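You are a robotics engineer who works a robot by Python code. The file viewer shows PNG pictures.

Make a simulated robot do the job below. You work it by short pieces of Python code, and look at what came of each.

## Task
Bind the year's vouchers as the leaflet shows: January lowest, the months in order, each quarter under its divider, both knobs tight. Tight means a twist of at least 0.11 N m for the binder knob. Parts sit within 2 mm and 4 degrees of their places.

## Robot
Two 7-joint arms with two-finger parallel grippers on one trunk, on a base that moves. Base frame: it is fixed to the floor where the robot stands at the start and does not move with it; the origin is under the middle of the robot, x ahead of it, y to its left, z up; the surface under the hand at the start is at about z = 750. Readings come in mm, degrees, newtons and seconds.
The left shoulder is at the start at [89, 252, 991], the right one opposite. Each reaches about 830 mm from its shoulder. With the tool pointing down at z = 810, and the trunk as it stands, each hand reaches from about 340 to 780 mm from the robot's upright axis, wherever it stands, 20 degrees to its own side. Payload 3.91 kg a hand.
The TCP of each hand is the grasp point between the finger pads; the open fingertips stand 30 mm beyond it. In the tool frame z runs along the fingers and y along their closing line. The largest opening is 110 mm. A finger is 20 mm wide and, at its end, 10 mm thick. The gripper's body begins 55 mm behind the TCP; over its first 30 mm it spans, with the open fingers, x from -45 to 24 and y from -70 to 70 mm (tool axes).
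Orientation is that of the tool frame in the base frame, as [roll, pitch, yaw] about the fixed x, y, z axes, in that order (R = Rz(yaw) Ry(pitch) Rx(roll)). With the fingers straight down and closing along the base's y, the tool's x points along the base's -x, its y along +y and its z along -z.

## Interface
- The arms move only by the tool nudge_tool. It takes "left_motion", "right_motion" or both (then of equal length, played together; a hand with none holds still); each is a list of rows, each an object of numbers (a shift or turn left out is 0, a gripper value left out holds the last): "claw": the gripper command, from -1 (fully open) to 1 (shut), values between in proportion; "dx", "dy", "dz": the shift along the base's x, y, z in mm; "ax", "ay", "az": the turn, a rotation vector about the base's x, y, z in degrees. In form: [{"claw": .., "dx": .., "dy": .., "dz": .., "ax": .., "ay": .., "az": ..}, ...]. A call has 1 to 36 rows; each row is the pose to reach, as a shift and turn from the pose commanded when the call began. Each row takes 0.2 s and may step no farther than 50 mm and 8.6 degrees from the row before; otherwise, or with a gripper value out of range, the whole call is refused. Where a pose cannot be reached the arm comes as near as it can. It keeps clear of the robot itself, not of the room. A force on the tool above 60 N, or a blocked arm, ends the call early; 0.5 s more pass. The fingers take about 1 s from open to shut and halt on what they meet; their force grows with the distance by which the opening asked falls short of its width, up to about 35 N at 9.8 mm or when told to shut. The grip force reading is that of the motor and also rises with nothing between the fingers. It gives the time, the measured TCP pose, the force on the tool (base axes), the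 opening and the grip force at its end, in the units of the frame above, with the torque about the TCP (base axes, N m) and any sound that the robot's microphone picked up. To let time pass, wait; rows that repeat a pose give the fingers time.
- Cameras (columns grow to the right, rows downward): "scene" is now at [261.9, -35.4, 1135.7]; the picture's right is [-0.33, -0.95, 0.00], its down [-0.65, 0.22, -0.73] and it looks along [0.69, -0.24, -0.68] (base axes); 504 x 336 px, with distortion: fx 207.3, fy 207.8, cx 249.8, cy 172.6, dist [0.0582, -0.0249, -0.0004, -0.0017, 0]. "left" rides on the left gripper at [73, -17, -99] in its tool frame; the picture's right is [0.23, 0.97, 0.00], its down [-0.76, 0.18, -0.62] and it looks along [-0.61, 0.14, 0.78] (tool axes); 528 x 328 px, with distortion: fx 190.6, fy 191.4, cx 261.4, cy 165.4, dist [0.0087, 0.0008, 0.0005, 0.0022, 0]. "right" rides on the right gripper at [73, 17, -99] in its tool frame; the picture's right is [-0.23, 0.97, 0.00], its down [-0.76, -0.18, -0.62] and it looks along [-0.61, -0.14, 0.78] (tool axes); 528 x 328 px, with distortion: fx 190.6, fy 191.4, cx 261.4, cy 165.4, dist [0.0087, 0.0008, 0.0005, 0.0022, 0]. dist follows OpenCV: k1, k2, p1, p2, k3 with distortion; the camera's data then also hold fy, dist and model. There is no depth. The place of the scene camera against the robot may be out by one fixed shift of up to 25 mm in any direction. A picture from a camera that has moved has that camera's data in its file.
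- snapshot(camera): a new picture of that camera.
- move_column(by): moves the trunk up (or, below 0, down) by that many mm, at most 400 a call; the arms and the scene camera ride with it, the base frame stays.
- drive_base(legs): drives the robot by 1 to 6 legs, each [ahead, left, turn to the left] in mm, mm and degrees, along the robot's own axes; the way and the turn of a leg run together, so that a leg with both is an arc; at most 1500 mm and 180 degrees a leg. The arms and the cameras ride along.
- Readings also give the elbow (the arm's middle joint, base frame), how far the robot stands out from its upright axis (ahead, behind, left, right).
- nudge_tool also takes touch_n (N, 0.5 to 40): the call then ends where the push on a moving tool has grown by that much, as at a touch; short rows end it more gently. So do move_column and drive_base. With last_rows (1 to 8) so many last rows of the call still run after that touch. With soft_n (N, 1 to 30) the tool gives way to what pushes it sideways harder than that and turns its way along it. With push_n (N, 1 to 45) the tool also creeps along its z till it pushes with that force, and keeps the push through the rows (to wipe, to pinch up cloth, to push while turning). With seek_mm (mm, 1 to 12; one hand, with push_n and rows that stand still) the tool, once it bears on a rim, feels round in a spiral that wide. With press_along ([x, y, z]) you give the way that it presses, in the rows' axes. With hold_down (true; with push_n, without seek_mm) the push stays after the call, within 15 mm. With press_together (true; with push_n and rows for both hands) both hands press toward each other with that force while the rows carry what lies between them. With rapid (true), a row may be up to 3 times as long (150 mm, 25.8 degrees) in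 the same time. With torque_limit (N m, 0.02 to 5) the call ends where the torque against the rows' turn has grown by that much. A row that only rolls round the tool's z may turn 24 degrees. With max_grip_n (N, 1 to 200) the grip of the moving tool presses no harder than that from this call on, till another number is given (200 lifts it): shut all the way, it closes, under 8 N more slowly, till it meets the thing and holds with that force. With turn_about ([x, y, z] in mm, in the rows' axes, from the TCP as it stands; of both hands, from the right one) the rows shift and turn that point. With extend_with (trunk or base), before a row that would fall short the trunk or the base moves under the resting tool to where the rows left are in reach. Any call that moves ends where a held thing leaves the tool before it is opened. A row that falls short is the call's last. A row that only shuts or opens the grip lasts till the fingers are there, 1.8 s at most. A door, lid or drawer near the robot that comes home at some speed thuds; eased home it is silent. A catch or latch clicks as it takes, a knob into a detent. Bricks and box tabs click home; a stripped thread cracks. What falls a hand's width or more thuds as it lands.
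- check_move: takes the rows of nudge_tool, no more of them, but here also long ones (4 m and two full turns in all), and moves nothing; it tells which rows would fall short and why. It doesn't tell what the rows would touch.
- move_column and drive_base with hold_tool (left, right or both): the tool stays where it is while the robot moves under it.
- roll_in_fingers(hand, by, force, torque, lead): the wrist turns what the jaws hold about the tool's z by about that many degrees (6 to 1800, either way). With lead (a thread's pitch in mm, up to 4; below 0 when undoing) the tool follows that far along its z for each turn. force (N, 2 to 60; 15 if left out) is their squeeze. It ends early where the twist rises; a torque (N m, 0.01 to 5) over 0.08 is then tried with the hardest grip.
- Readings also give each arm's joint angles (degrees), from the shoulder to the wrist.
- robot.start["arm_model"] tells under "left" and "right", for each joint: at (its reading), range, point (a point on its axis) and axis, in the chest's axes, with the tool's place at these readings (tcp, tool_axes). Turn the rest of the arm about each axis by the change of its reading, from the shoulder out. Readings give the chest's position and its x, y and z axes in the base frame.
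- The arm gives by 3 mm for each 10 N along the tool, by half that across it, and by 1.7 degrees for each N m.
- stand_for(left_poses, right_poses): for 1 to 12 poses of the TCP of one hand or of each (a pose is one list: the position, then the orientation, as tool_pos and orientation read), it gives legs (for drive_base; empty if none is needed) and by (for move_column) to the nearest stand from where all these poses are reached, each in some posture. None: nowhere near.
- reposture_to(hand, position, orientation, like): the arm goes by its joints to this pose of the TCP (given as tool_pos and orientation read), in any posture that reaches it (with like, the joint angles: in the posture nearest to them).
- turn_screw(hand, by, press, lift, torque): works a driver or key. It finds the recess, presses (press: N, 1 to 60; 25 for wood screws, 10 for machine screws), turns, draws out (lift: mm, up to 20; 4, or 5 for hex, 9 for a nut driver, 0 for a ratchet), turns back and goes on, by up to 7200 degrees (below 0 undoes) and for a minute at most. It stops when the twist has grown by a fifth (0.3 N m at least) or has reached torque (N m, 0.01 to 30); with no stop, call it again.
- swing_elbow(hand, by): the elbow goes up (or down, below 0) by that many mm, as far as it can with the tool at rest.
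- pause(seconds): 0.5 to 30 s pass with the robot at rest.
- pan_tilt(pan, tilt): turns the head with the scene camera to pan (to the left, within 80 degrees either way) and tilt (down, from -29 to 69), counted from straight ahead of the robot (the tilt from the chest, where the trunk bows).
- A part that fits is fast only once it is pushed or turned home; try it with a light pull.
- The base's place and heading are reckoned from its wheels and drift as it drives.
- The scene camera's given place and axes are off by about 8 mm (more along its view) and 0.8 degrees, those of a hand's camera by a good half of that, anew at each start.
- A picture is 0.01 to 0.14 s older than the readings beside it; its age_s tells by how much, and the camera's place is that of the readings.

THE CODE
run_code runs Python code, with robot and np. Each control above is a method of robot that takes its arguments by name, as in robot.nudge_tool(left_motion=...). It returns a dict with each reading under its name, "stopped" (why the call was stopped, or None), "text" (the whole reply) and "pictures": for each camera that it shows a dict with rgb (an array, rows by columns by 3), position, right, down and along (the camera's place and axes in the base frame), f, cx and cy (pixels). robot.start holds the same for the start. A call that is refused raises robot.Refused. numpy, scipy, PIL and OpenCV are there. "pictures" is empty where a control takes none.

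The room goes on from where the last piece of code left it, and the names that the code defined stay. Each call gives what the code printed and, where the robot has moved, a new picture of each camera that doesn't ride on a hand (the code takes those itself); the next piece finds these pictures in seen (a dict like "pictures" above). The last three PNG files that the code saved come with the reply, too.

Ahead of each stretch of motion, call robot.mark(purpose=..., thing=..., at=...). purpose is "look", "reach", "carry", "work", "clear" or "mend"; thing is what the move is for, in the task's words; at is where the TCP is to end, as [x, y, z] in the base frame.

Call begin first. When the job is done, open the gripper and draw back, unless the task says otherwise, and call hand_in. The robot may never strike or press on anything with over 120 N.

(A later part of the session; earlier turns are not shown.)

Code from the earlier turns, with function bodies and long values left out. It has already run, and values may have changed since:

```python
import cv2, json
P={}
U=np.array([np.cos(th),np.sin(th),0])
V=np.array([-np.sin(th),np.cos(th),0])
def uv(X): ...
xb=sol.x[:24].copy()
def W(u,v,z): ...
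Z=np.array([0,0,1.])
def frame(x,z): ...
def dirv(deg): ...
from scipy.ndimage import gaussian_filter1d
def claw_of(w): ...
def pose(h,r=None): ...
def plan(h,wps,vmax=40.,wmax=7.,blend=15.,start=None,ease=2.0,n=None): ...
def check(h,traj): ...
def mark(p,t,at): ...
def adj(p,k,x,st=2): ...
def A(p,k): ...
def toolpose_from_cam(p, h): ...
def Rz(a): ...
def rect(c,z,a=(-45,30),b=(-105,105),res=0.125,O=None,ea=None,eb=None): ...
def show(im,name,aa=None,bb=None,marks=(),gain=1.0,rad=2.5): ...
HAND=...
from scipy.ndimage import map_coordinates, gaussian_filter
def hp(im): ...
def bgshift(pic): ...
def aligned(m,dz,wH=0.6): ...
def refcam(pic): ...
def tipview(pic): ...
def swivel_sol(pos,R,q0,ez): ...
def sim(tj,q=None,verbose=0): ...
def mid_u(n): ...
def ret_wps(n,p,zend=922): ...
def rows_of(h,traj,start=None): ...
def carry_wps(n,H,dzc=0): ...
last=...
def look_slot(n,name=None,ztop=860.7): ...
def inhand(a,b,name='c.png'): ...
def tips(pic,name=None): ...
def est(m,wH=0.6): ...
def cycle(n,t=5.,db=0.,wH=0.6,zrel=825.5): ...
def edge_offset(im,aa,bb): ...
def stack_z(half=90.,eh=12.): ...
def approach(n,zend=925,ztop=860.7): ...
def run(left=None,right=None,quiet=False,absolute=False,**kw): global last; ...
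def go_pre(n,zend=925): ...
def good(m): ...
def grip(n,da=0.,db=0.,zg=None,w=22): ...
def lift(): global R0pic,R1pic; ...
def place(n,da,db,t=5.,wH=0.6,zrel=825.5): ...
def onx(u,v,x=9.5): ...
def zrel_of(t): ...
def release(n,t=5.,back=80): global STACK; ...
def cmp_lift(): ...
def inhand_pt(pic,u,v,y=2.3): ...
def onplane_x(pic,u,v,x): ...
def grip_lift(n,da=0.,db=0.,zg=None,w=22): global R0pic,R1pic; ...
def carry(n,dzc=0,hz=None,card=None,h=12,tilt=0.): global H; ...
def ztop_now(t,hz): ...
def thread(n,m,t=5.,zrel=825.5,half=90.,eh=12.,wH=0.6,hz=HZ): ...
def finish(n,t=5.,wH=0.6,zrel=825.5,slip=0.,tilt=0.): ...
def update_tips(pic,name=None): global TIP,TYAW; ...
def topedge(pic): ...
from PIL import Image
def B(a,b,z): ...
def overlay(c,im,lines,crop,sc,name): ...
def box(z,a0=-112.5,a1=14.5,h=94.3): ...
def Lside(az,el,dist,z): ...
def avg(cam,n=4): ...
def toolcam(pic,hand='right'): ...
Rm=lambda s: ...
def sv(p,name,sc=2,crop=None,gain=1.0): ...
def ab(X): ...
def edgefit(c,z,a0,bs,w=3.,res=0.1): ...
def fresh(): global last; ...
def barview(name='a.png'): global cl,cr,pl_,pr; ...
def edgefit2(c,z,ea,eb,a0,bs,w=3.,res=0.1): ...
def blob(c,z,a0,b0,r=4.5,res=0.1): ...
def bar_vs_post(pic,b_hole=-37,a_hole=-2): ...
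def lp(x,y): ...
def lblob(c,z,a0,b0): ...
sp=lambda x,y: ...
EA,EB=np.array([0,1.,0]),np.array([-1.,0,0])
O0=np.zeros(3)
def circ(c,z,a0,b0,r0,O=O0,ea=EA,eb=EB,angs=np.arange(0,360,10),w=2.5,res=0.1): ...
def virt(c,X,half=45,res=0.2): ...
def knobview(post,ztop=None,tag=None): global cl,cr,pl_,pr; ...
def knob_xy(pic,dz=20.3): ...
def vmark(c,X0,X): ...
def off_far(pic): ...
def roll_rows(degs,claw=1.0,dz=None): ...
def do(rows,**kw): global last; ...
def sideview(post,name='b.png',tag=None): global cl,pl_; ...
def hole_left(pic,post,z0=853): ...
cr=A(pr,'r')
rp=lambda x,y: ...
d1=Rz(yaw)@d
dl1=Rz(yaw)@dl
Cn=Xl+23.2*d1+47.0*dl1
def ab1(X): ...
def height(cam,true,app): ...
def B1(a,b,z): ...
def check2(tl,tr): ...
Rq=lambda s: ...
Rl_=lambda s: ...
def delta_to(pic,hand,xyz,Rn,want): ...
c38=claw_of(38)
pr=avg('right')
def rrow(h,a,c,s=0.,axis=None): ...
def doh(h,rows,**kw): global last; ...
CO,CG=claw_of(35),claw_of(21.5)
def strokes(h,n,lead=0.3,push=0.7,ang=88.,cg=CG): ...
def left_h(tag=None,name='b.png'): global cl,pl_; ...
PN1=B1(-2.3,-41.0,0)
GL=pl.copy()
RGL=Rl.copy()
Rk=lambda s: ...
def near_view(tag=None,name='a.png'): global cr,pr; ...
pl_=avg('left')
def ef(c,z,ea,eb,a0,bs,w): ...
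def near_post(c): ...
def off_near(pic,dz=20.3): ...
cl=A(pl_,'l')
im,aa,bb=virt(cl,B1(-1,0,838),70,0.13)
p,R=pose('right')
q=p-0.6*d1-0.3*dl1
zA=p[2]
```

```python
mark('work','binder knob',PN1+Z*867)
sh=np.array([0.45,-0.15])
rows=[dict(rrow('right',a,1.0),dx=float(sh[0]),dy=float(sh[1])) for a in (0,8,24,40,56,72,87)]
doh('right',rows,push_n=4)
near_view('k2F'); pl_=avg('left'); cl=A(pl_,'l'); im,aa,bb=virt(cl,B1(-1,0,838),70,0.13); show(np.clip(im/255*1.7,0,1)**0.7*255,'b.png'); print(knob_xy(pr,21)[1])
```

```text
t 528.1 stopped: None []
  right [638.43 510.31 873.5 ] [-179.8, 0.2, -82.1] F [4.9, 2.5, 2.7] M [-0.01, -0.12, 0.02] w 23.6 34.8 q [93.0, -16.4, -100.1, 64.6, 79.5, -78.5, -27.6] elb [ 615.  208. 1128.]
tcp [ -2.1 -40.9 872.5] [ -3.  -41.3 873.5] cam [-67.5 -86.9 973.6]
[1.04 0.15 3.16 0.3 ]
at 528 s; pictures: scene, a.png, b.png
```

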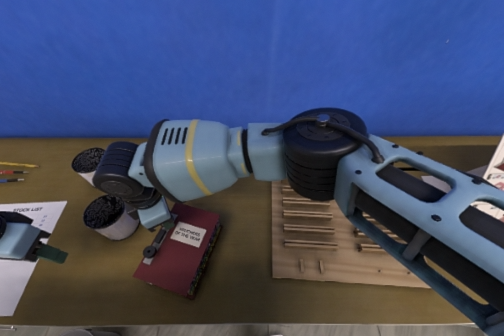

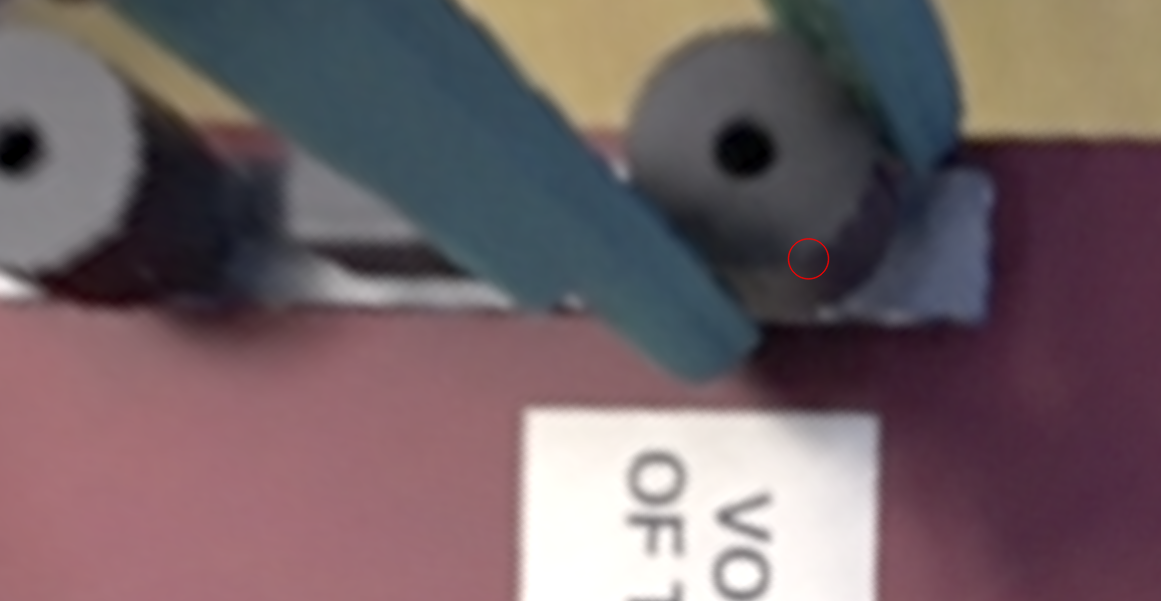

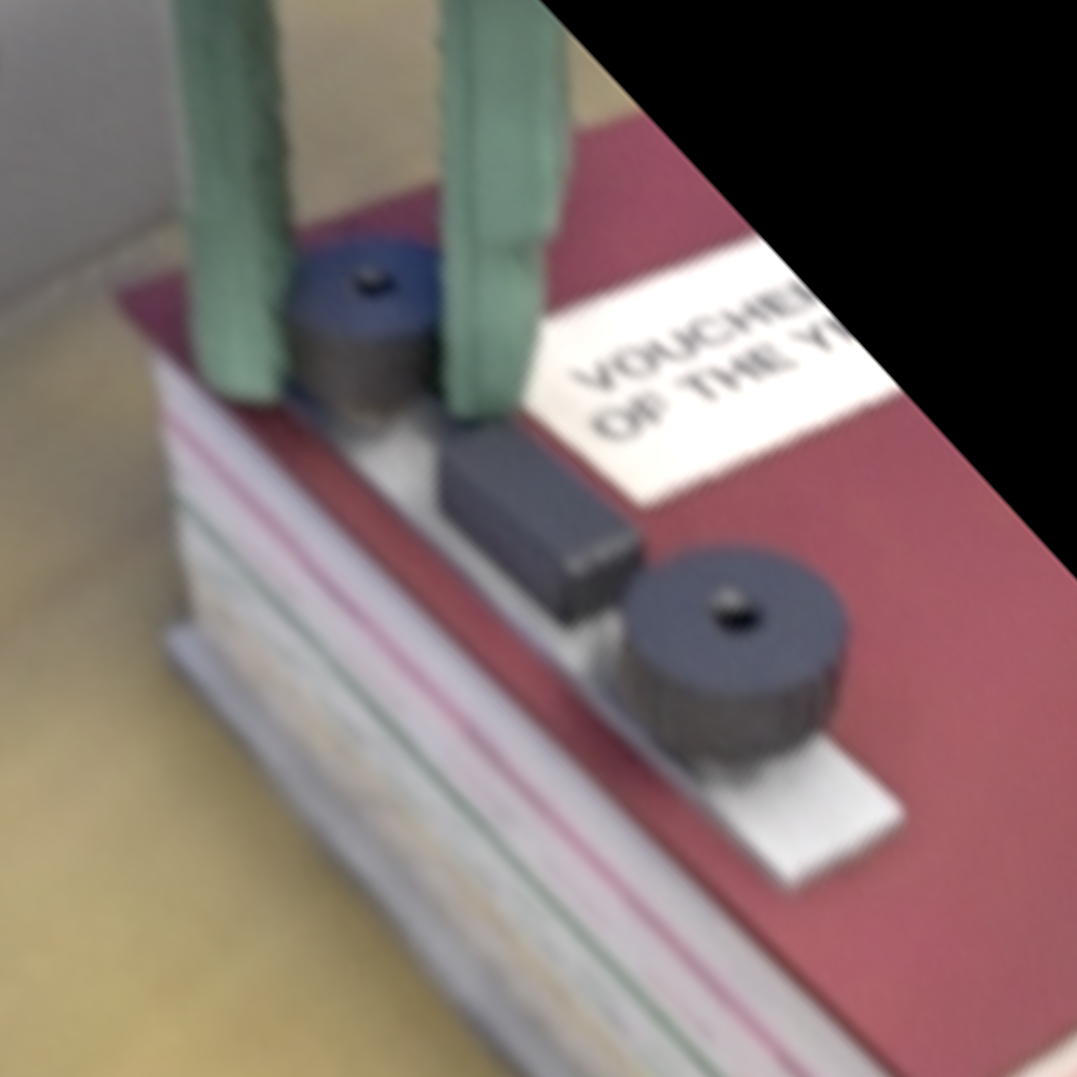

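```python
CGr=claw_of(21.0)
def shifted(rows,a0=0.,sh=(0,0),s0=0.):
    return [dict(r,az=r['az']+a0,dx=r['dx']+float(sh[0]),dy=r['dy']+float(sh[1]),dz=r['dz']-s0) for r in rows]
back=[rrow('right',87,CO)]+[rrow('right',87*f,CO) for f in (0.75,0.5,0.25,0)]+[rrow('right',0,CGr)]
rows=shifted(back+strokes('right',1,lead=0.25,push=0.6,ang=87,cg=CGr),87,(1.3,0.3)); rows[0]['dx']=rows[0]['dy']=0.
print([round(r['az']) for r in rows]); doh('right',rows,torque_limit=0.14)
def right_h(tag=None):
    near_view(tag); post,w=near_post(cr); cam=ab1(cr['position']); im,aa,bb=rect(cr,828.5,a=(-35,10),b=(-50,-5),res=0.1,O=Cn,ea=d1,eb=dl1)
    g=gaussian_filter(im.mean(2),8); mk=(np.hypot(aa[:,None]-post[0]+7,bb[None]-post[1]-11)<7); i,j=np.unravel_index(np.argmin(np.where(mk,g,999)),g.shape); x=np.array([aa[i],bb[j]])
    print('post',post.round(1),'hole',x.round(1),'h',round((cam[2]-828.5)*(1-(post-cam[:2])@(x-cam[:2])/((x-cam[:2])@(x-cam[:2]))),2),'in hand',knob_xy(pr,20)[1])
right_h('k2G')
```

```text
[0, 22, 44, 65, 87, 87, 65, 44, 22, 0, 0, 22, 44, 65, 87, 87]
t 533.5 stopped: None []
  right [639.87 509.04 872.6 ] [179.8, 0.1, 5.1] F [0.1, -2.5, 0.5] M [-0.09, 0.01, 0.04] w 25.3 13.2 q [95.0, -17.0, -103.1, 64.1, 82.8, -76.7, -114.7] elb [ 616.  211. 1138.]
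tcp [ -5.7 -40.2 870.3] [ -3.8 -43.  872.6] cam [  37.4 -107.3  971.6]
post [ -5.5 -37.5] hole [-14.  -26.4] h 20.77 in hand [1.44 1.71 3.35 0.13]
at 534 s; pictures: scene, a.png
```

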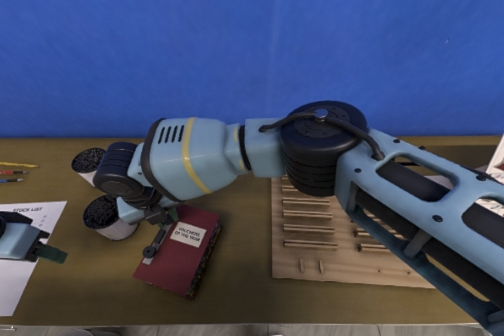

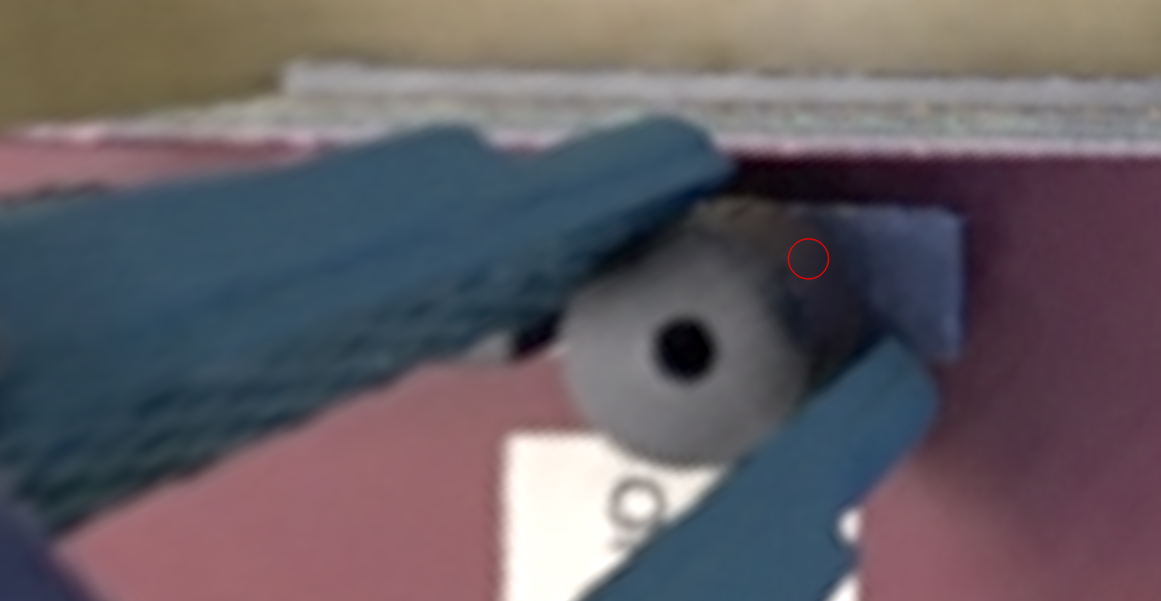

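```python
sh=(-0.9,-0.4); nst=0
for it in range(7):
    rows=strokes('right',3,lead=0.22,push=0.3,ang=87,cg=CGr)
    if it==0:
        rows=rows[:4]+shifted(rows[4:],0,sh)
    doh('right',rows,torque_limit=0.12)
    if last['stopped']: break
    right_h()
pr=avg('right'); sv(pr,'b.png',3,(100,0,420,240),1.4)
```

```text
t 542.0 stopped: None []
  right [638.52 508.96 870.8 ] [179.7, -0.1, 5.1] F [-0.3, -2.3, 0.8] M [-0.05, 0.03, 0.01] w 24.9 14.3 q [95.4, -16.9, -103.6, 64.6, 83.2, -76.3, -114.2] elb [ 616.  210. 1139.]
tcp [ -5.3 -39.6 871.4] [ -4.3 -41.8 870.8] cam [  37.8 -106.3  973. ]
post [ -4.9 -37.2] hole [-13.1 -24.9] h 22.32 in hand [1.38 0.41 3.29 0.13]
t 550.9 stopped: None []
  right [638.66 509.44 869.7 ] [179.9, -0.1, 5.1] F [0.1, -0.2, 1.1] M [-0.04, 0.01, 0.03] w 24.2 12.9 q [95.1, -16.9, -103.8, 64.5, 83.1, -76.0, -114.4] elb [ 616.  211. 1138.]
tcp [ -6.7 -40.5 869.3] [ -3.8 -41.8 869.7] cam [  36.3 -107.5  970.7]
post [ -5.1 -38.6] hole [-14. -27.] h 21.83 in hand [1.48 0.61 3.37 0.11]
t 559.4 stopped: None []
  right [638.47 509.37 869.3 ] [179.7, -0.1, 5.1] F [0.1, -1.1, 1.1] M [0.0, 0.0, -0.03] w 24.9 16.0 q [95.3, -17.0, -104.0, 64.5, 83.4, -75.9, -114.2] elb [ 616.  211. 1136.]
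tcp [ -6.6 -40.4 868.8] [ -3.9 -41.6 869.3] cam [  36.5 -107.2  970.3]
post [ -5.1 -38.6] hole [-13.7 -27.1] h 21.53 in hand [1.47 0.42 3.29 0.16]
t 567.9 stopped: None []
  right [637.68 508.64 868.9 ] [179.7, 0.0, 5.0] F [-0.5, -2.5, 0.7] M [-0.08, 0.03, 0.01] w 24.9 14.9 q [94.9, -17.1, -103.9, 64.1, 83.2, -76.0, -114.3] elb [ 617.  208. 1136.]
tcp [ -7.6 -39.8 869.1] [ -4.8 -41.1 868.9] cam [  35.5 -106.6  970.6]
post [ -6.4 -37.8] hole [-14.9 -26.2] h 21.42 in hand [1.48 0.47 3.31 0.24]
t 576.4 stopped: None []
  right [638.47 507.66 868.2 ] [179.8, -0.1, 5.1] F [-1.3, -1.0, -0.6] M [-0.03, 0.02, 0.03] w 23.7 10.5 q [95.1, -17.0, -104.0, 64.4, 83.2, -75.8, -114.2] elb [ 615.  212. 1138.]
tcp [ -7.9 -40.  867.9] [ -5.6 -42.1 868.2] cam [  35.  -107.   969.4]
post [ -6.4 -38.2] hole [-14.2 -26.9] h 20.48 in hand [1.5  0.46 3.32 0.12]
t 579.9 stopped: stopped in row 12 (right hand): the torque grew by the amount asked; the commanded pose is now the measured one []
  right [638.   508.33 868.8 ] [179.8, 0.1, 2.5] F [-0.3, -0.6, 0.1] M [-0.05, 0.03, -0.13] w 25.1 15.4 q [94.2, -17.0, -103.0, 63.8, 82.2, -76.7, -112.3] elb [ 614.  214. 1134.]
at 580 s; pictures: scene, a.png, b.png
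```

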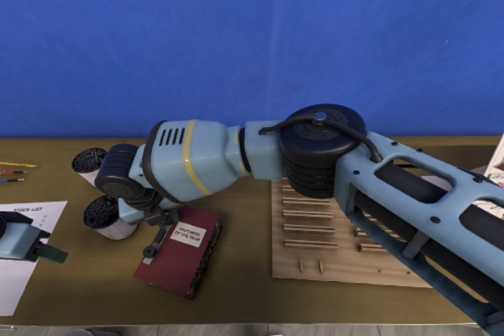

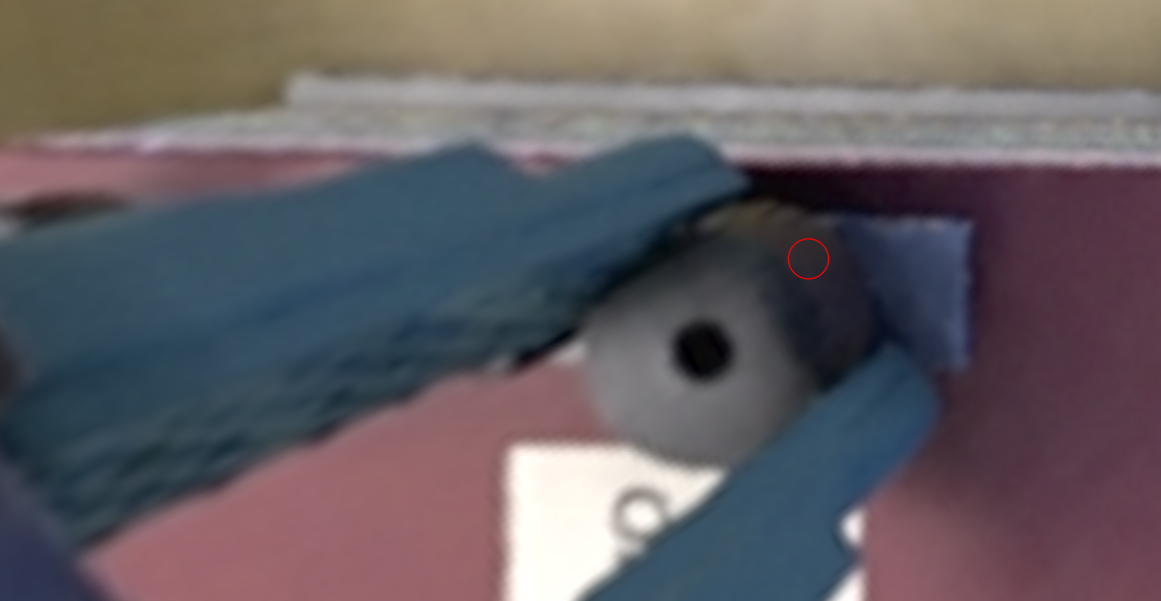

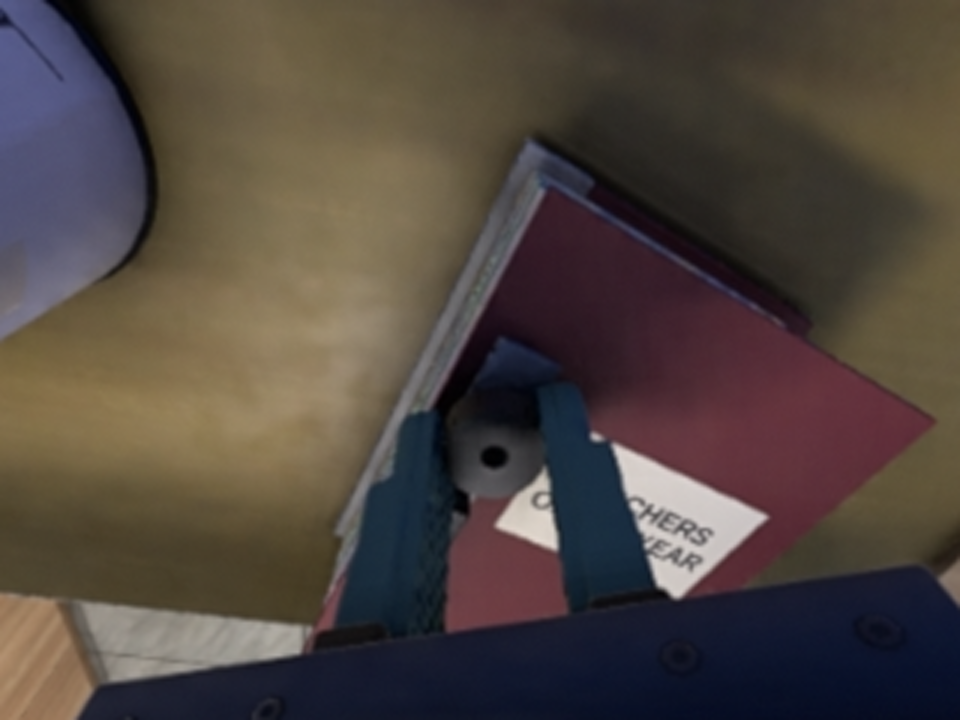

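```python
doh('right',[rrow('right',0.5,1.0)]*4); M0=last['right_moment'][2]; y0=last['right_orientation'][2]
lim=0.18-M0; print('limit',lim)
doh('right',[rrow('right',0,1.0)]*2+[rrow('right',a,1.0) for a in np.arange(1,35,1.)*1.4],torque_limit=lim)
print('turned',round((y0-last['right_orientation'][2])%360,1),'M0',M0,'M',last['right_moment']); print([l for l in last['text'].split('\n') if 'sound' in l or 'stopped' in l])
```

```text
t 580.8 stopped: None []
  right [638.   508.33 868.8 ] [179.8, 0.1, 2.5] F [0.1, -0.1, 0.1] M [-0.02, 0.02, -0.06] w 24.6 33.4 q [94.2, -17.0, -103.0, 63.8, 82.2, -76.7, -112.2] elb [ 614.  214. 1134.]
limit 0.24
t 583.2 stopped: stopped in row 8 (right hand): the torque grew by the amount asked; the commanded pose is now the measured one []
  right [637.87 508.39 868.8 ] [179.8, 0.1, -3.2] F [0.2, 0.3, -1.3] M [0.02, -0.03, -0.09] w 24.6 33.5 q [94.4, -17.1, -103.5, 63.7, 82.8, -76.3, -106.6] elb [ 612.  209. 1136.]
turned 5.7 M0 -0.06 M [0.02, -0.03, -0.09]
['stopped in row 8 (right hand): the torque grew by the amount asked; the commanded pose is now the measured one']
at 583 s; pictures: scene
```

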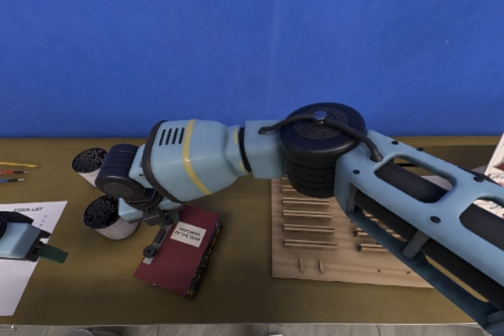

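```python
y0=last['right_orientation'][2]
doh('right',[rrow('right',a,1.0) for a in (0.5,1.0,1.5,1.5,1.5,1.5)]); print('turned',round((y0-last['right_orientation'][2]),1)); print(last['text'][-700:])
```

```text
t 584.5 stopped: None []
  right [637.87 508.39 868.8 ] [179.7, 0.2, -3.6] F [0.2, 0.0, 0.7] M [-0.06, 0.05, 0.35] w 24.6 33.9 q [94.4, -17.1, -103.4, 63.7, 82.7, -76.4, -106.1] elb [ 614.  211. 1135.]
turned 0.4
.0, 1203.2]
right_tool_pos: [776.4, 250.1, 868.8]
right_orientation: [179.7, 0.2, -3.6]
right_contact_force: [0.2, 0.0, 0.7]
right_mean force: [0.77, -0.07, 0.26]
right_moment: [-0.06, 0.05, 0.35]
right_grip_width: 24.6
right_grasp_force: 33.9
right_joint angles: [94.4, -17.1, -103.4, 63.7, 82.7, -76.4, -106.1]
right_elbow: [648.7, -19.7, 1134.7]
right joints allow a turn about the tool's z of: [280.0, -60.0]
trunk travel left (down, up): [-468.0, 46.0]
robot x, y, heading: [347.0, 184.1, -12.9]
stands out: [504.0, 280.0, 646.0, 321.0]
chest position: [366.9, 175.2, 1219.1]
chest axes: [[0.9291, -0.2133, -0.3021], [0.2238, 0.9746, 0.0], [0.2945, -0.0676, 0.9533]]
head pan, tilt: [-7.9, 56.0]
at 585 s; pictures: scene
```

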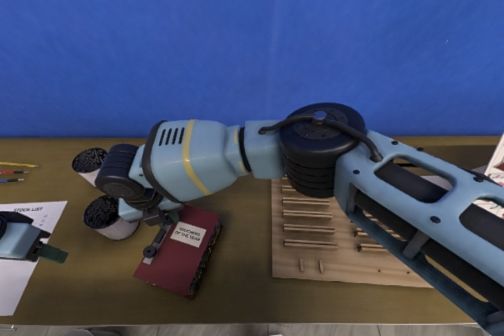

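```python
p,R=pose('right'); pl,Rl=pose('left'); c44=claw_of(44)
tr=[(p,R,CO)]; tr+=plan('right',[(p+Z*27,R,claw_of(42),0.7),(W(642,430,915),R,claw_of(70)),(W(645,290,935),Rz(-25)@R,-1)],vmax=38,blend=8,start=tr[0])
hov=GL+Z*24
tl=[(pl,Rl,c44)]*4+plan('left',[(W(560,580,905),RGL,c44),(hov+Z*6,RGL,c44),(hov,RGL,c44,0.6)],vmax=32,blend=8)
n=max(len(tl),len(tr)); dm=[]
for i in range(n):
    l_=tl[min(i,len(tl)-1)]; r_=tr[min(i,len(tr)-1)]; dm.append(round(np.linalg.norm((HAND@r_[1].T+r_[0])[:,None]-((HAND*[1,-1,1])@l_[1].T+l_[0])[None],axis=2).min()))
print(dm,check2(tl,tr),[uv(t[0]).round().tolist() for t in tr[:5]],[uv(t[0]).round().tolist() for t in tl[4:]])
assert min(dm)>50 and check2(tl,tr).startswith('every')
mark('reach','binder knob',GL); run(left=tl,right=tr)
pl_=avg('left'); P['k1M']=pl_; cl=A(pl_,'l'); ctl=toolcam(pl_,'left'); dzk=16+pose('left')[0][2]-GL[2]
im,aa,bb=rect(ctl,-dzk,a=(-35,35),b=(-40,35),res=0.11,O=O0,ea=EA,eb=EB); show(np.clip(im/255*1.8,0,1)**0.75*255,'a.png',aa,bb,[(0,1.7,0.4),(0,1.7,13.1)]); print(dzk,circ(ctl,-dzk,0,1.7,13.1,angs=np.arange(10,171,10)))
im,aa,bb=rect(cl,831.8,a=(-35,35),b=(-75,75),res=0.125,O=Cn,ea=d1,eb=dl1); show(np.clip(im/255*1.6,0,1)**0.75*255,'b.png'); print(ab1(cl['position']))
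```

```text
[83, 83, 85, 117, 149, 159, 162, 163, 160, 133, 115, 114] every row is in reach [[638.0, 508.0, 869.0], [638.0, 508.0, 872.0], [638.0, 506.0, 894.0], [640.0, 474.0, 904.0], [642.0, 437.0, 913.0]] [[545.0, 702.0, 924.0], [548.0, 676.0, 920.0], [552.0, 645.0, 915.0], [556.0, 614.0, 910.0], [560.0, 583.0, 905.0], [563.0, 552.0, 899.0], [565.0, 533.0, 891.0], [565.0, 533.0, 890.0]]
t 587.6 stopped: None []
  left [564.84 533.07 890.9 ] [179.8, 0.2, 155.5] F [-0.1, -0.2, -1.1] M [-0.03, 0.03, 0.02] w 44.2 0.1 q [99.5, 49.6, -108.4, 129.8, -110.5, 75.1, -107.8] elb [ 467.  813. 1170.]
  right [644.54 290.16 934.3 ] [179.7, 0.3, -29.5] F [-0.4, 0.5, -0.2] M [0.02, -0.04, -0.03] w 109.4 0.0 q [103.5, 23.0, -101.2, 112.4, 81.9, -79.8, -72.9] elb [ 661.  -11. 1183.]
41.10000000000002 [-0.22  2.98 13.28  1.13]
[-35.54  98.83 979.32]
at 588 s; pictures: scene, a.png, b.png
```

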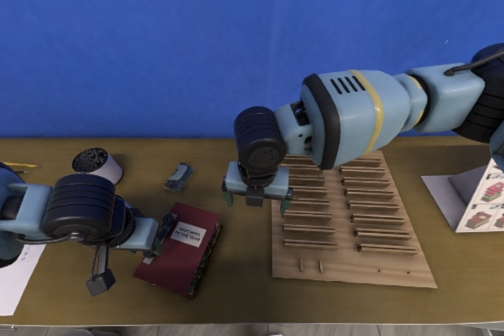

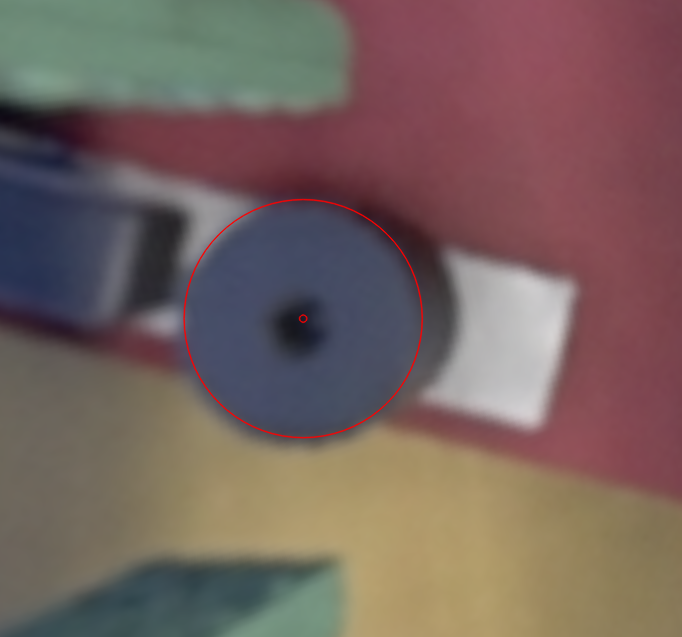

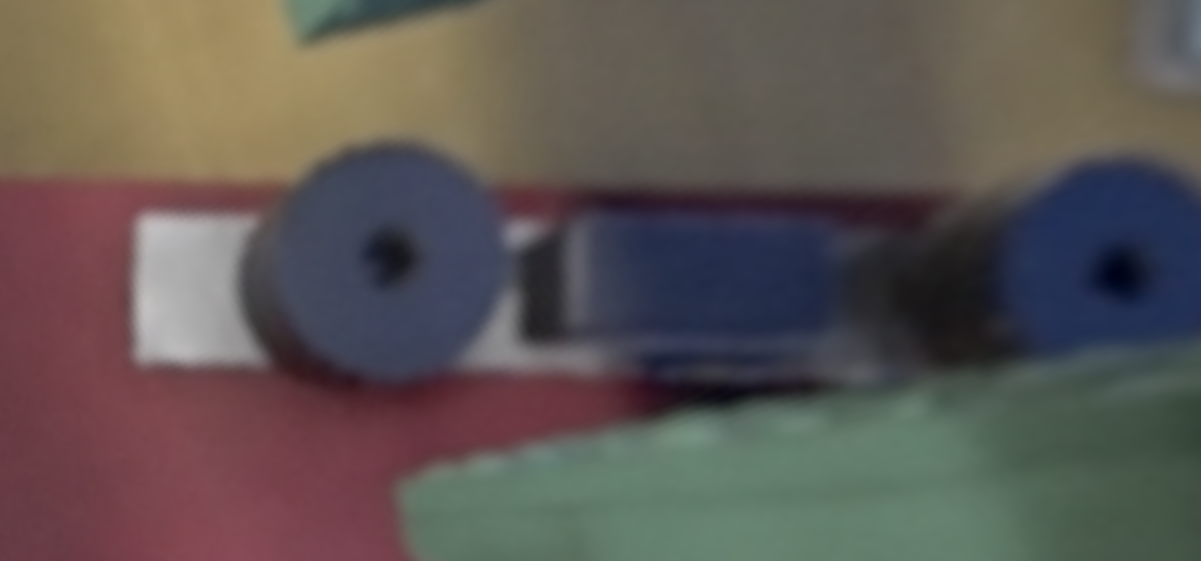

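```python
pl,Rl=pose('left'); g=pl+delta_to(pl_,'left',(-2.1,-0.65,-41),RGL,(-1.7,0,-17)); print(uv(g))
tl=plan('left',[(g+Z*14,RGL,c38),(g,RGL,claw_of(36),0.6)],vmax=16,blend=3,n=4)
run(left=tl+[(g,RGL,1.0)]); M0=last['left_moment'][2]; y0=last['left_orientation'][2]
mark('work','binder knob',g)
doh('left',[rrow('left',a,1.0) for a in (0,0,0.4,0.8,0.8,0.8)]); print('M0',M0,'turned',round(y0-last['left_orientation'][2],1))
```

```text
[565.34 533.83 866.9 ]
t 589.1 stopped: None []
  left [564.53 533.59 866.3 ] [-179.6, 0.1, 155.5] F [-0.3, -2.2, 0.3] M [-0.08, 0.04, 0.02] w 23.1 35.3 q [96.5, 49.2, -109.5, 127.5, -113.6, 72.6, -108.6] elb [ 461.  808. 1155.]
t 590.4 stopped: None []
  left [564.59 533.72 866.3 ] [-179.7, 0.2, 155.3] F [-0.7, -2.1, -0.3] M [-0.04, -0.02, 0.16] w 23.0 35.2 q [96.5, 49.3, -109.5, 127.5, -113.6, 72.5, -108.8] elb [ 461.  808. 1155.]
M0 0.02 turned 0.2
at 590 s; pictures: scene
```

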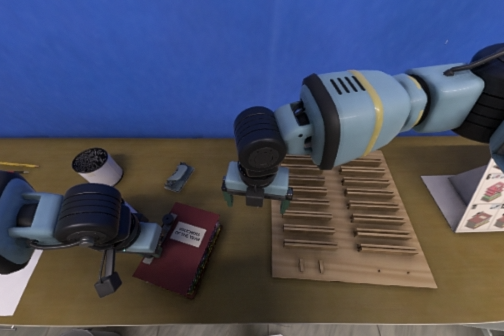

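```python
doh('left',[rrow('left',a,1.0) for a in (0.5,0.5,0.5)]); print('turned',round(y0-last['left_orientation'][2],1)); print([l for l in last['text'].split('\n') if 'sound' in l or 'heard' in l])
```

```text
t 591.1 stopped: None []
  left [564.59 533.72 866.3 ] [-179.6, 0.1, 154.6] F [-1.2, -2.9, 0.6] M [0.0, -0.02, 0.2] w 23.0 35.1 q [96.6, 49.3, -109.6, 127.5, -113.6, 72.5, -109.4] elb [ 461.  808. 1155.]
turned 0.9
[]
at 591 s; pictures: scene
```

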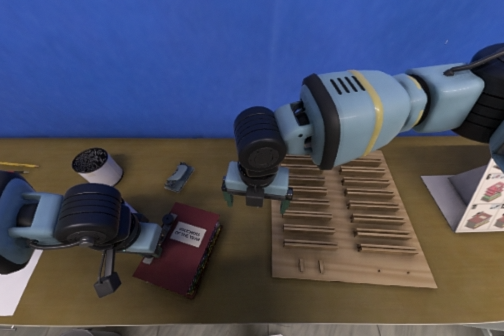

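```python
ss=avg('scene'); cs=A(ss,'s')
im,aa,bb=rect(cs,752,a=(420,980),b=(180,740),res=0.55,O=W(0,0,0),ea=U,eb=V); im=np.clip(im*1.3,0,255).astype(np.uint8).copy()
def foot(c,yaw,ex=0): return np.array([np.array(c)+a*np.array([np.cos(np.radians(yaw)),np.sin(np.radians(yaw))])+b*np.array([-np.sin(np.radians(yaw)),np.cos(np.radians(yaw))]) for a,b in ((17,95),(17,-95),(-113,-95),(-113,95))])
pl,Rl=pose('left'); yb=72.9-1.6; db,dlb=dirv(yb),dirv(yb+90); gb=pl-40*dlb; gb[2]=863.8; print(uv(gb))
path=[(uv(gb)[:2],yb),((690,445),81),((794,398),90)]
for c_,y_ in path:
    q=foot(c_,y_); cv2.polylines(im,[np.c_[(bb[0]-q[:,1])/0.55,(aa[0]-q[:,0])/0.55].astype(np.int32)],True,(0,255,0),1,cv2.LINE_AA)
Image.fromarray(im).save('a.png')
c0_=adj(P['scene'],0,xb,0); im,aa,bb=rect(c0_,756,a=(420,980),b=(180,740),res=0.7,O=W(0,0,0),ea=U,eb=V); im=np.clip(im*1.3,0,255).astype(np.uint8).copy()
q=foot(*path[-1]); cv2.polylines(im,[np.c_[(bb[0]-q[:,1])/0.7,(aa[0]-q[:,0])/0.7].astype(np.int32)],True,(0,255,0),1,cv2.LINE_AA); Image.fromarray(im).save('b.png')
```

```text
[602.48 520.9  863.8 ]
at 591 s; pictures: a.png, b.png
```

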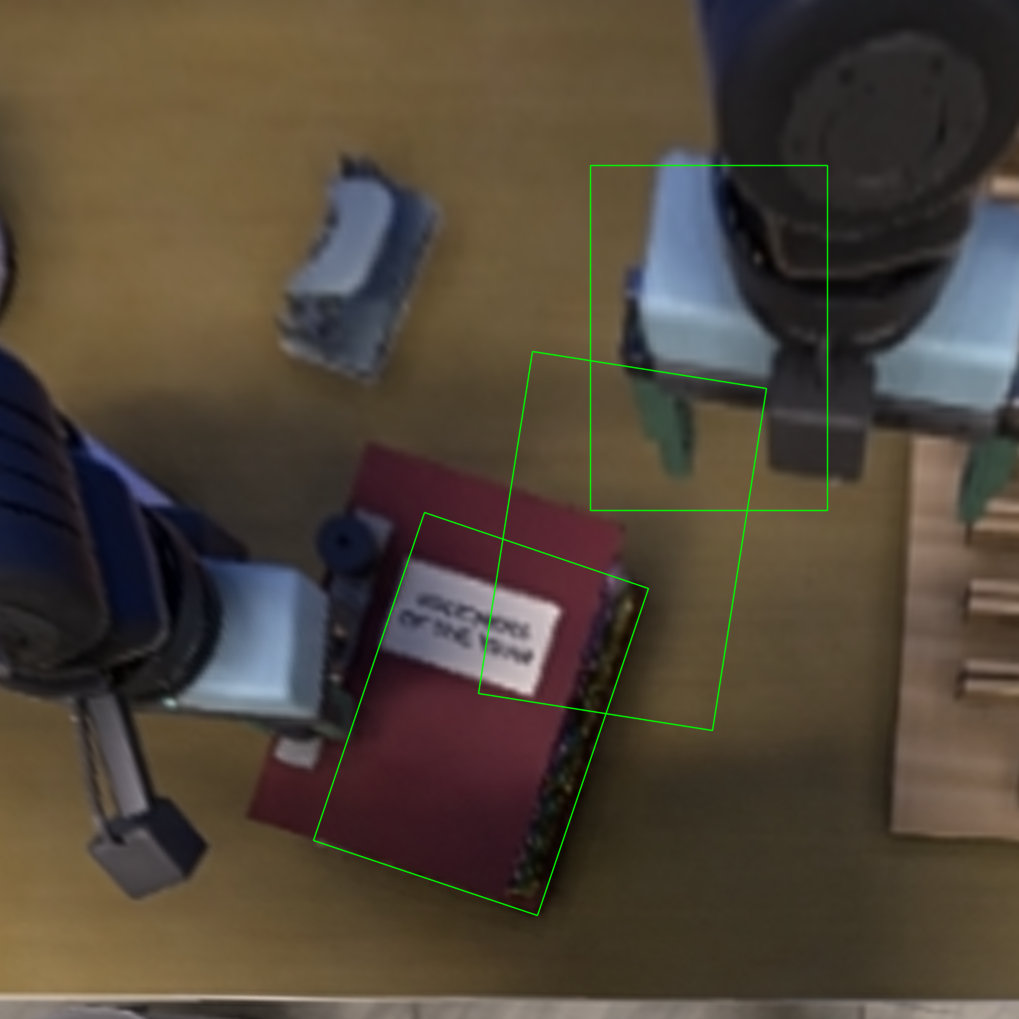

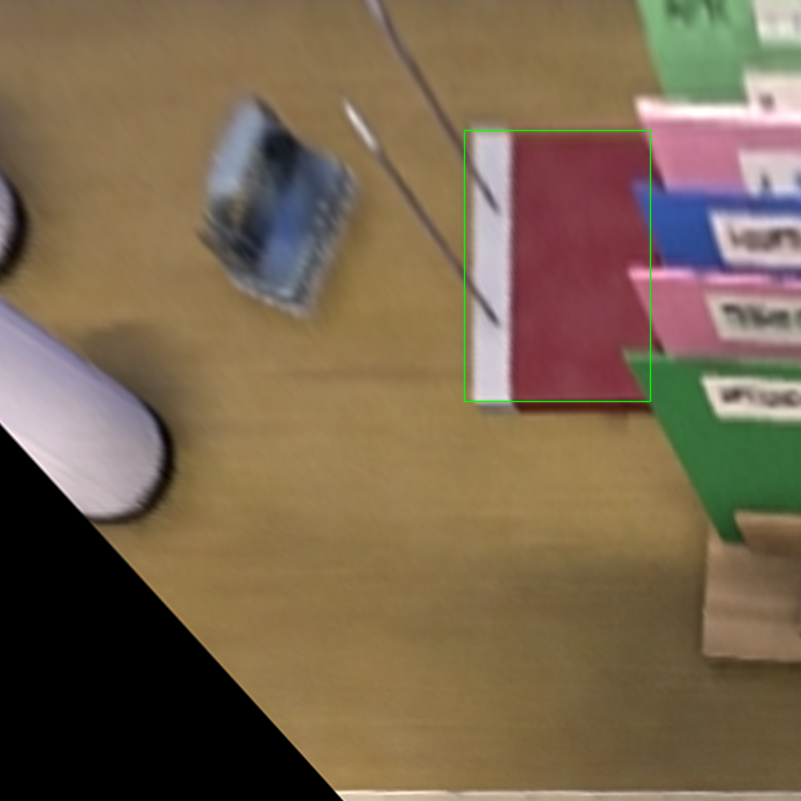

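```python
RBl=frame(dlb,-Z); p,R=pose('right')
tl=[(pl,Rl,c44)]; tl+=plan('left',[(gb,RBl,claw_of(40))],vmax=14,wmax=5,blend=2,start=tl[0])
tr=[(p,R,-1)]+plan('right',[(W(640,130,945),Rz(-25)@R,-1)],vmax=45,blend=5,n=len(tl)-1)
tl+=[(gb,RBl,1.0)]; tr+=[tr[-1]]
print(len(tl),check2(tl,tr),[np.round(np.linalg.norm(tr[i+1][0]-tr[i][0])) for i in range(len(tr)-1)])
drag=plan('left',[(W(690,445,864.6),frame(dirv(171),-Z),1.0),(W(794,396,864.6),frame(dirv(180),-Z),1.0)],vmax=19,wmax=3,blend=15,start=tl[-1],ease=3)
print(len(drag),check2(tl+drag,tr))
assert check2(tl+drag,tr).startswith('every')
mark('reach','binder',gb); run(left=tl,right=tr)
pl_=avg('left'); sv(pl_,'a.png',4,(160,40,380,230),1.4)
```

```text
7 every row is in reach [np.float64(13.0), np.float64(44.0), np.float64(46.0), np.float64(44.0), np.float64(13.0), np.float64(0.0)]
17 every row is in reach
t 593.7 stopped: None []
  left [603.96 520.91 862.5 ] [-180.0, 0.0, 140.3] F [-1.1, -1.0, 0.5] M [0.0, 0.0, 0.01] w 16.8 35.3 q [98.2, 43.7, -109.3, 119.8, -109.4, 71.4, -126.4] elb [ 492.  787. 1161.]
  right [638.64 128.97 945.3 ] [179.6, -0.2, -54.6] F [-0.8, 0.9, -0.6] M [-0.03, 0.03, 0.05] w 109.4 0.0 q [105.3, 52.6, -103.2, 129.7, 79.2, -79.7, -60.0] elb [ 592. -166. 1198.]
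at 594 s; pictures: scene, a.png
```

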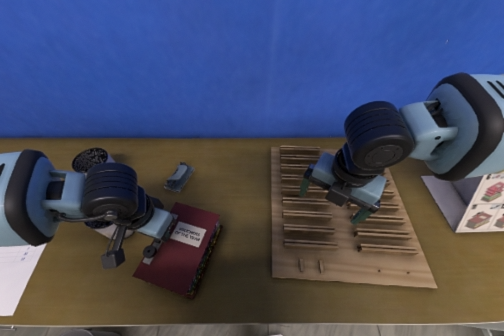

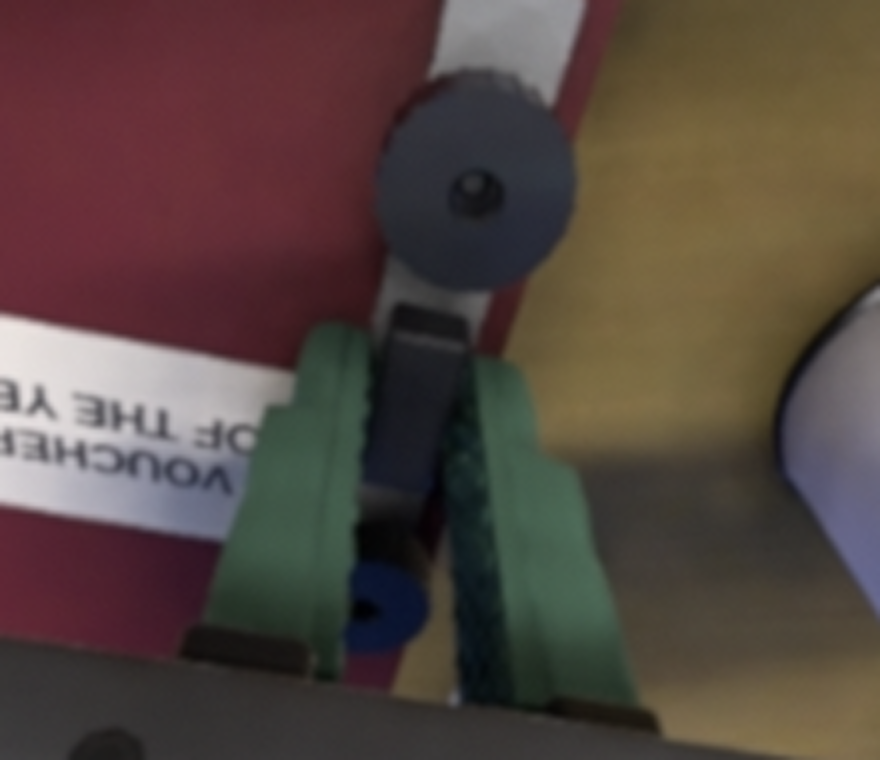

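```python
pl,Rl=pose('left'); q=pl+3.5*Z
mark('mend','binder',q); run(left=[(pl,Rl,claw_of(24)),(q,Rl,claw_of(24)),(q,Rl,1.0)])
pl_=avg('left'); sv(pl_,'a.png',4,(160,40,380,230),1.4)
```

```text
t 594.9 stopped: None []
  left [601.72 520.6  866.6 ] [179.8, -0.2, 140.3] F [-1.0, 0.3, 0.7] M [-0.03, 0.02, 0.0] w 12.9 35.2 q [98.6, 43.5, -109.2, 120.1, -109.2, 72.2, -126.0] elb [ 493.  788. 1161.]
at 595 s; pictures: scene, a.png
```

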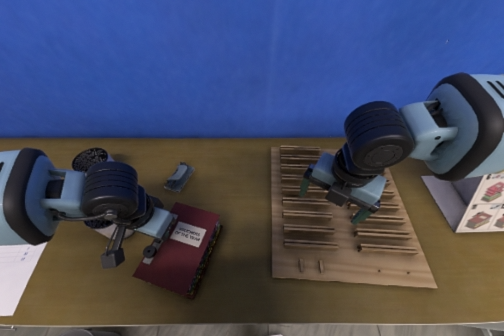

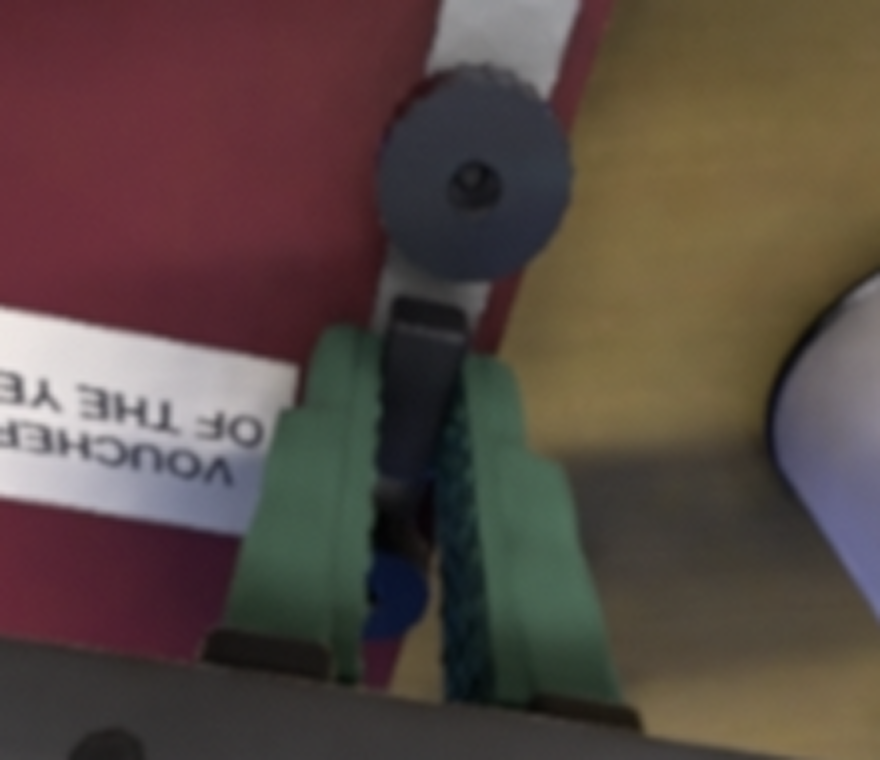

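```python
pl,Rl=pose('left'); zz=pl[2]+0.6
drag=[(pl,Rl,1.0)]*2+plan('left',[(W(690,445,zz),Rz(9.7)@Rl,1.0),(W(795,396,zz),Rz(18.7)@Rl,1.0)],vmax=18,wmax=3,blend=15,ease=3)
assert check('left',drag).startswith('every')
mark('carry','binder',drag[-1][0]); run(left=drag)
pl_=avg('left'); sv(pl_,'a.png',2,None,1.3); ss=avg('scene'); sv(ss,'b.png',5,(140,100,330,260),1.3)
```

```text
t 599.0 stopped: None []
  left [792.12 398.95 867.  ] [179.6, -0.7, 157.9] F [-5.7, 5.7, -0.7] M [0.25, 0.3, -0.37] w 12.9 34.7 q [95.9, 8.1, -100.1, 65.0, -95.5, 75.4, -130.4] elb [ 586.  612. 1141.]
at 599 s; pictures: scene, a.png, b.png
```

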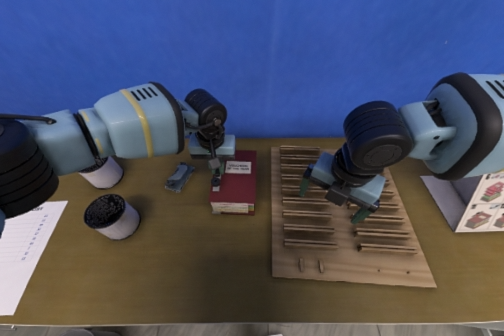

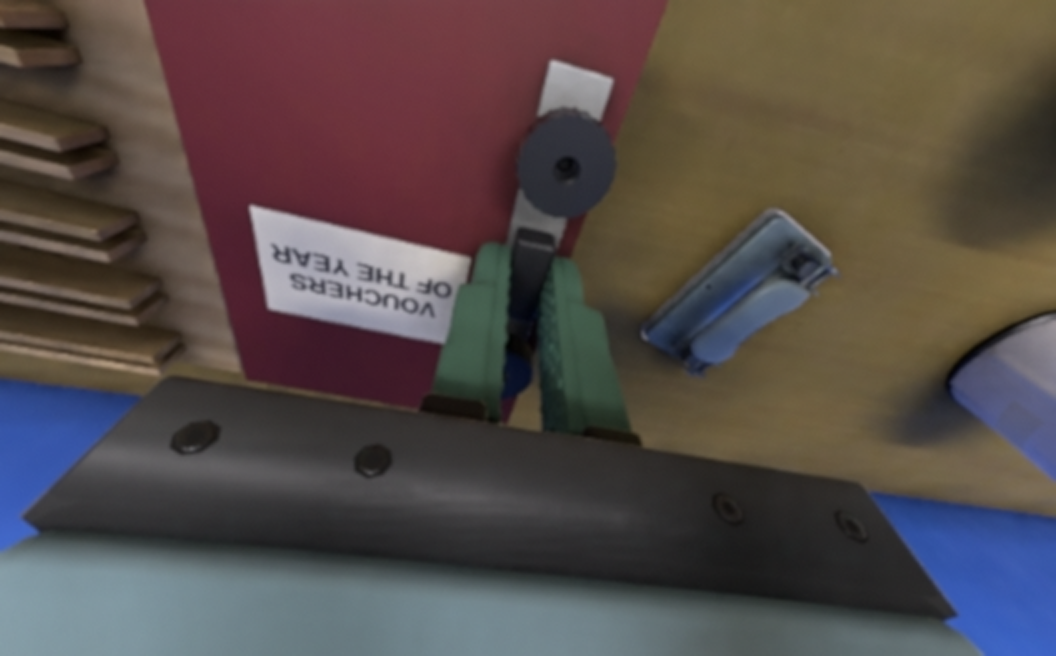

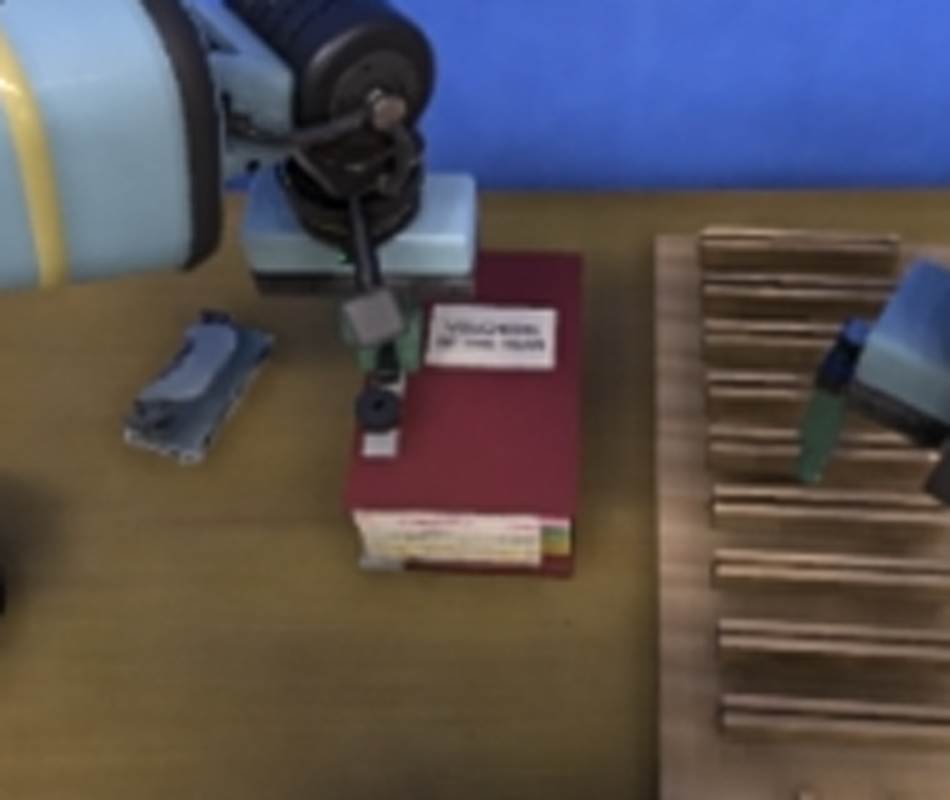

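```python
pl,Rl=pose('left'); bk=np.array([-1.5,1.5,0])
tl=[(pl+bk,Rl,1.0),(pl+bk,Rl,claw_of(36))]
tl+=plan('left',[(pl+Z*32,Rl,claw_of(44),0.7),(W(735,455,935),Rl,claw_of(80)),(W(640,560,960),Rl,-1)],vmax=38,blend=8,start=tl[-1])
assert check('left',tl).startswith('every')
mark('clear','binder',tl[-1][0]); run(left=tl)
pl_=avg('left'); pr=avg('right'); ss=avg('scene'); sv(ss,'a.png',9,(185,135,285,225),1.4)
Xb=W(795,350,800)
for nm,pic_,k in (('b.png',pl_,'l'),('c.png',pr,'r')):
    sv(pic_,nm,2,None,1.4)
```

```text
t 601.9 stopped: None []
  left [643.46 557.54 960.6 ] [-180.0, 0.3, 158.9] F [0.6, 0.4, -0.1] M [-0.04, -0.03, -0.02] w 109.7 0.0 q [106.6, 49.3, -100.1, 118.0, -96.1, 80.5, -118.9] elb [ 475.  812. 1204.]
at 602 s; pictures: scene, a.png, b.png, c.png
```

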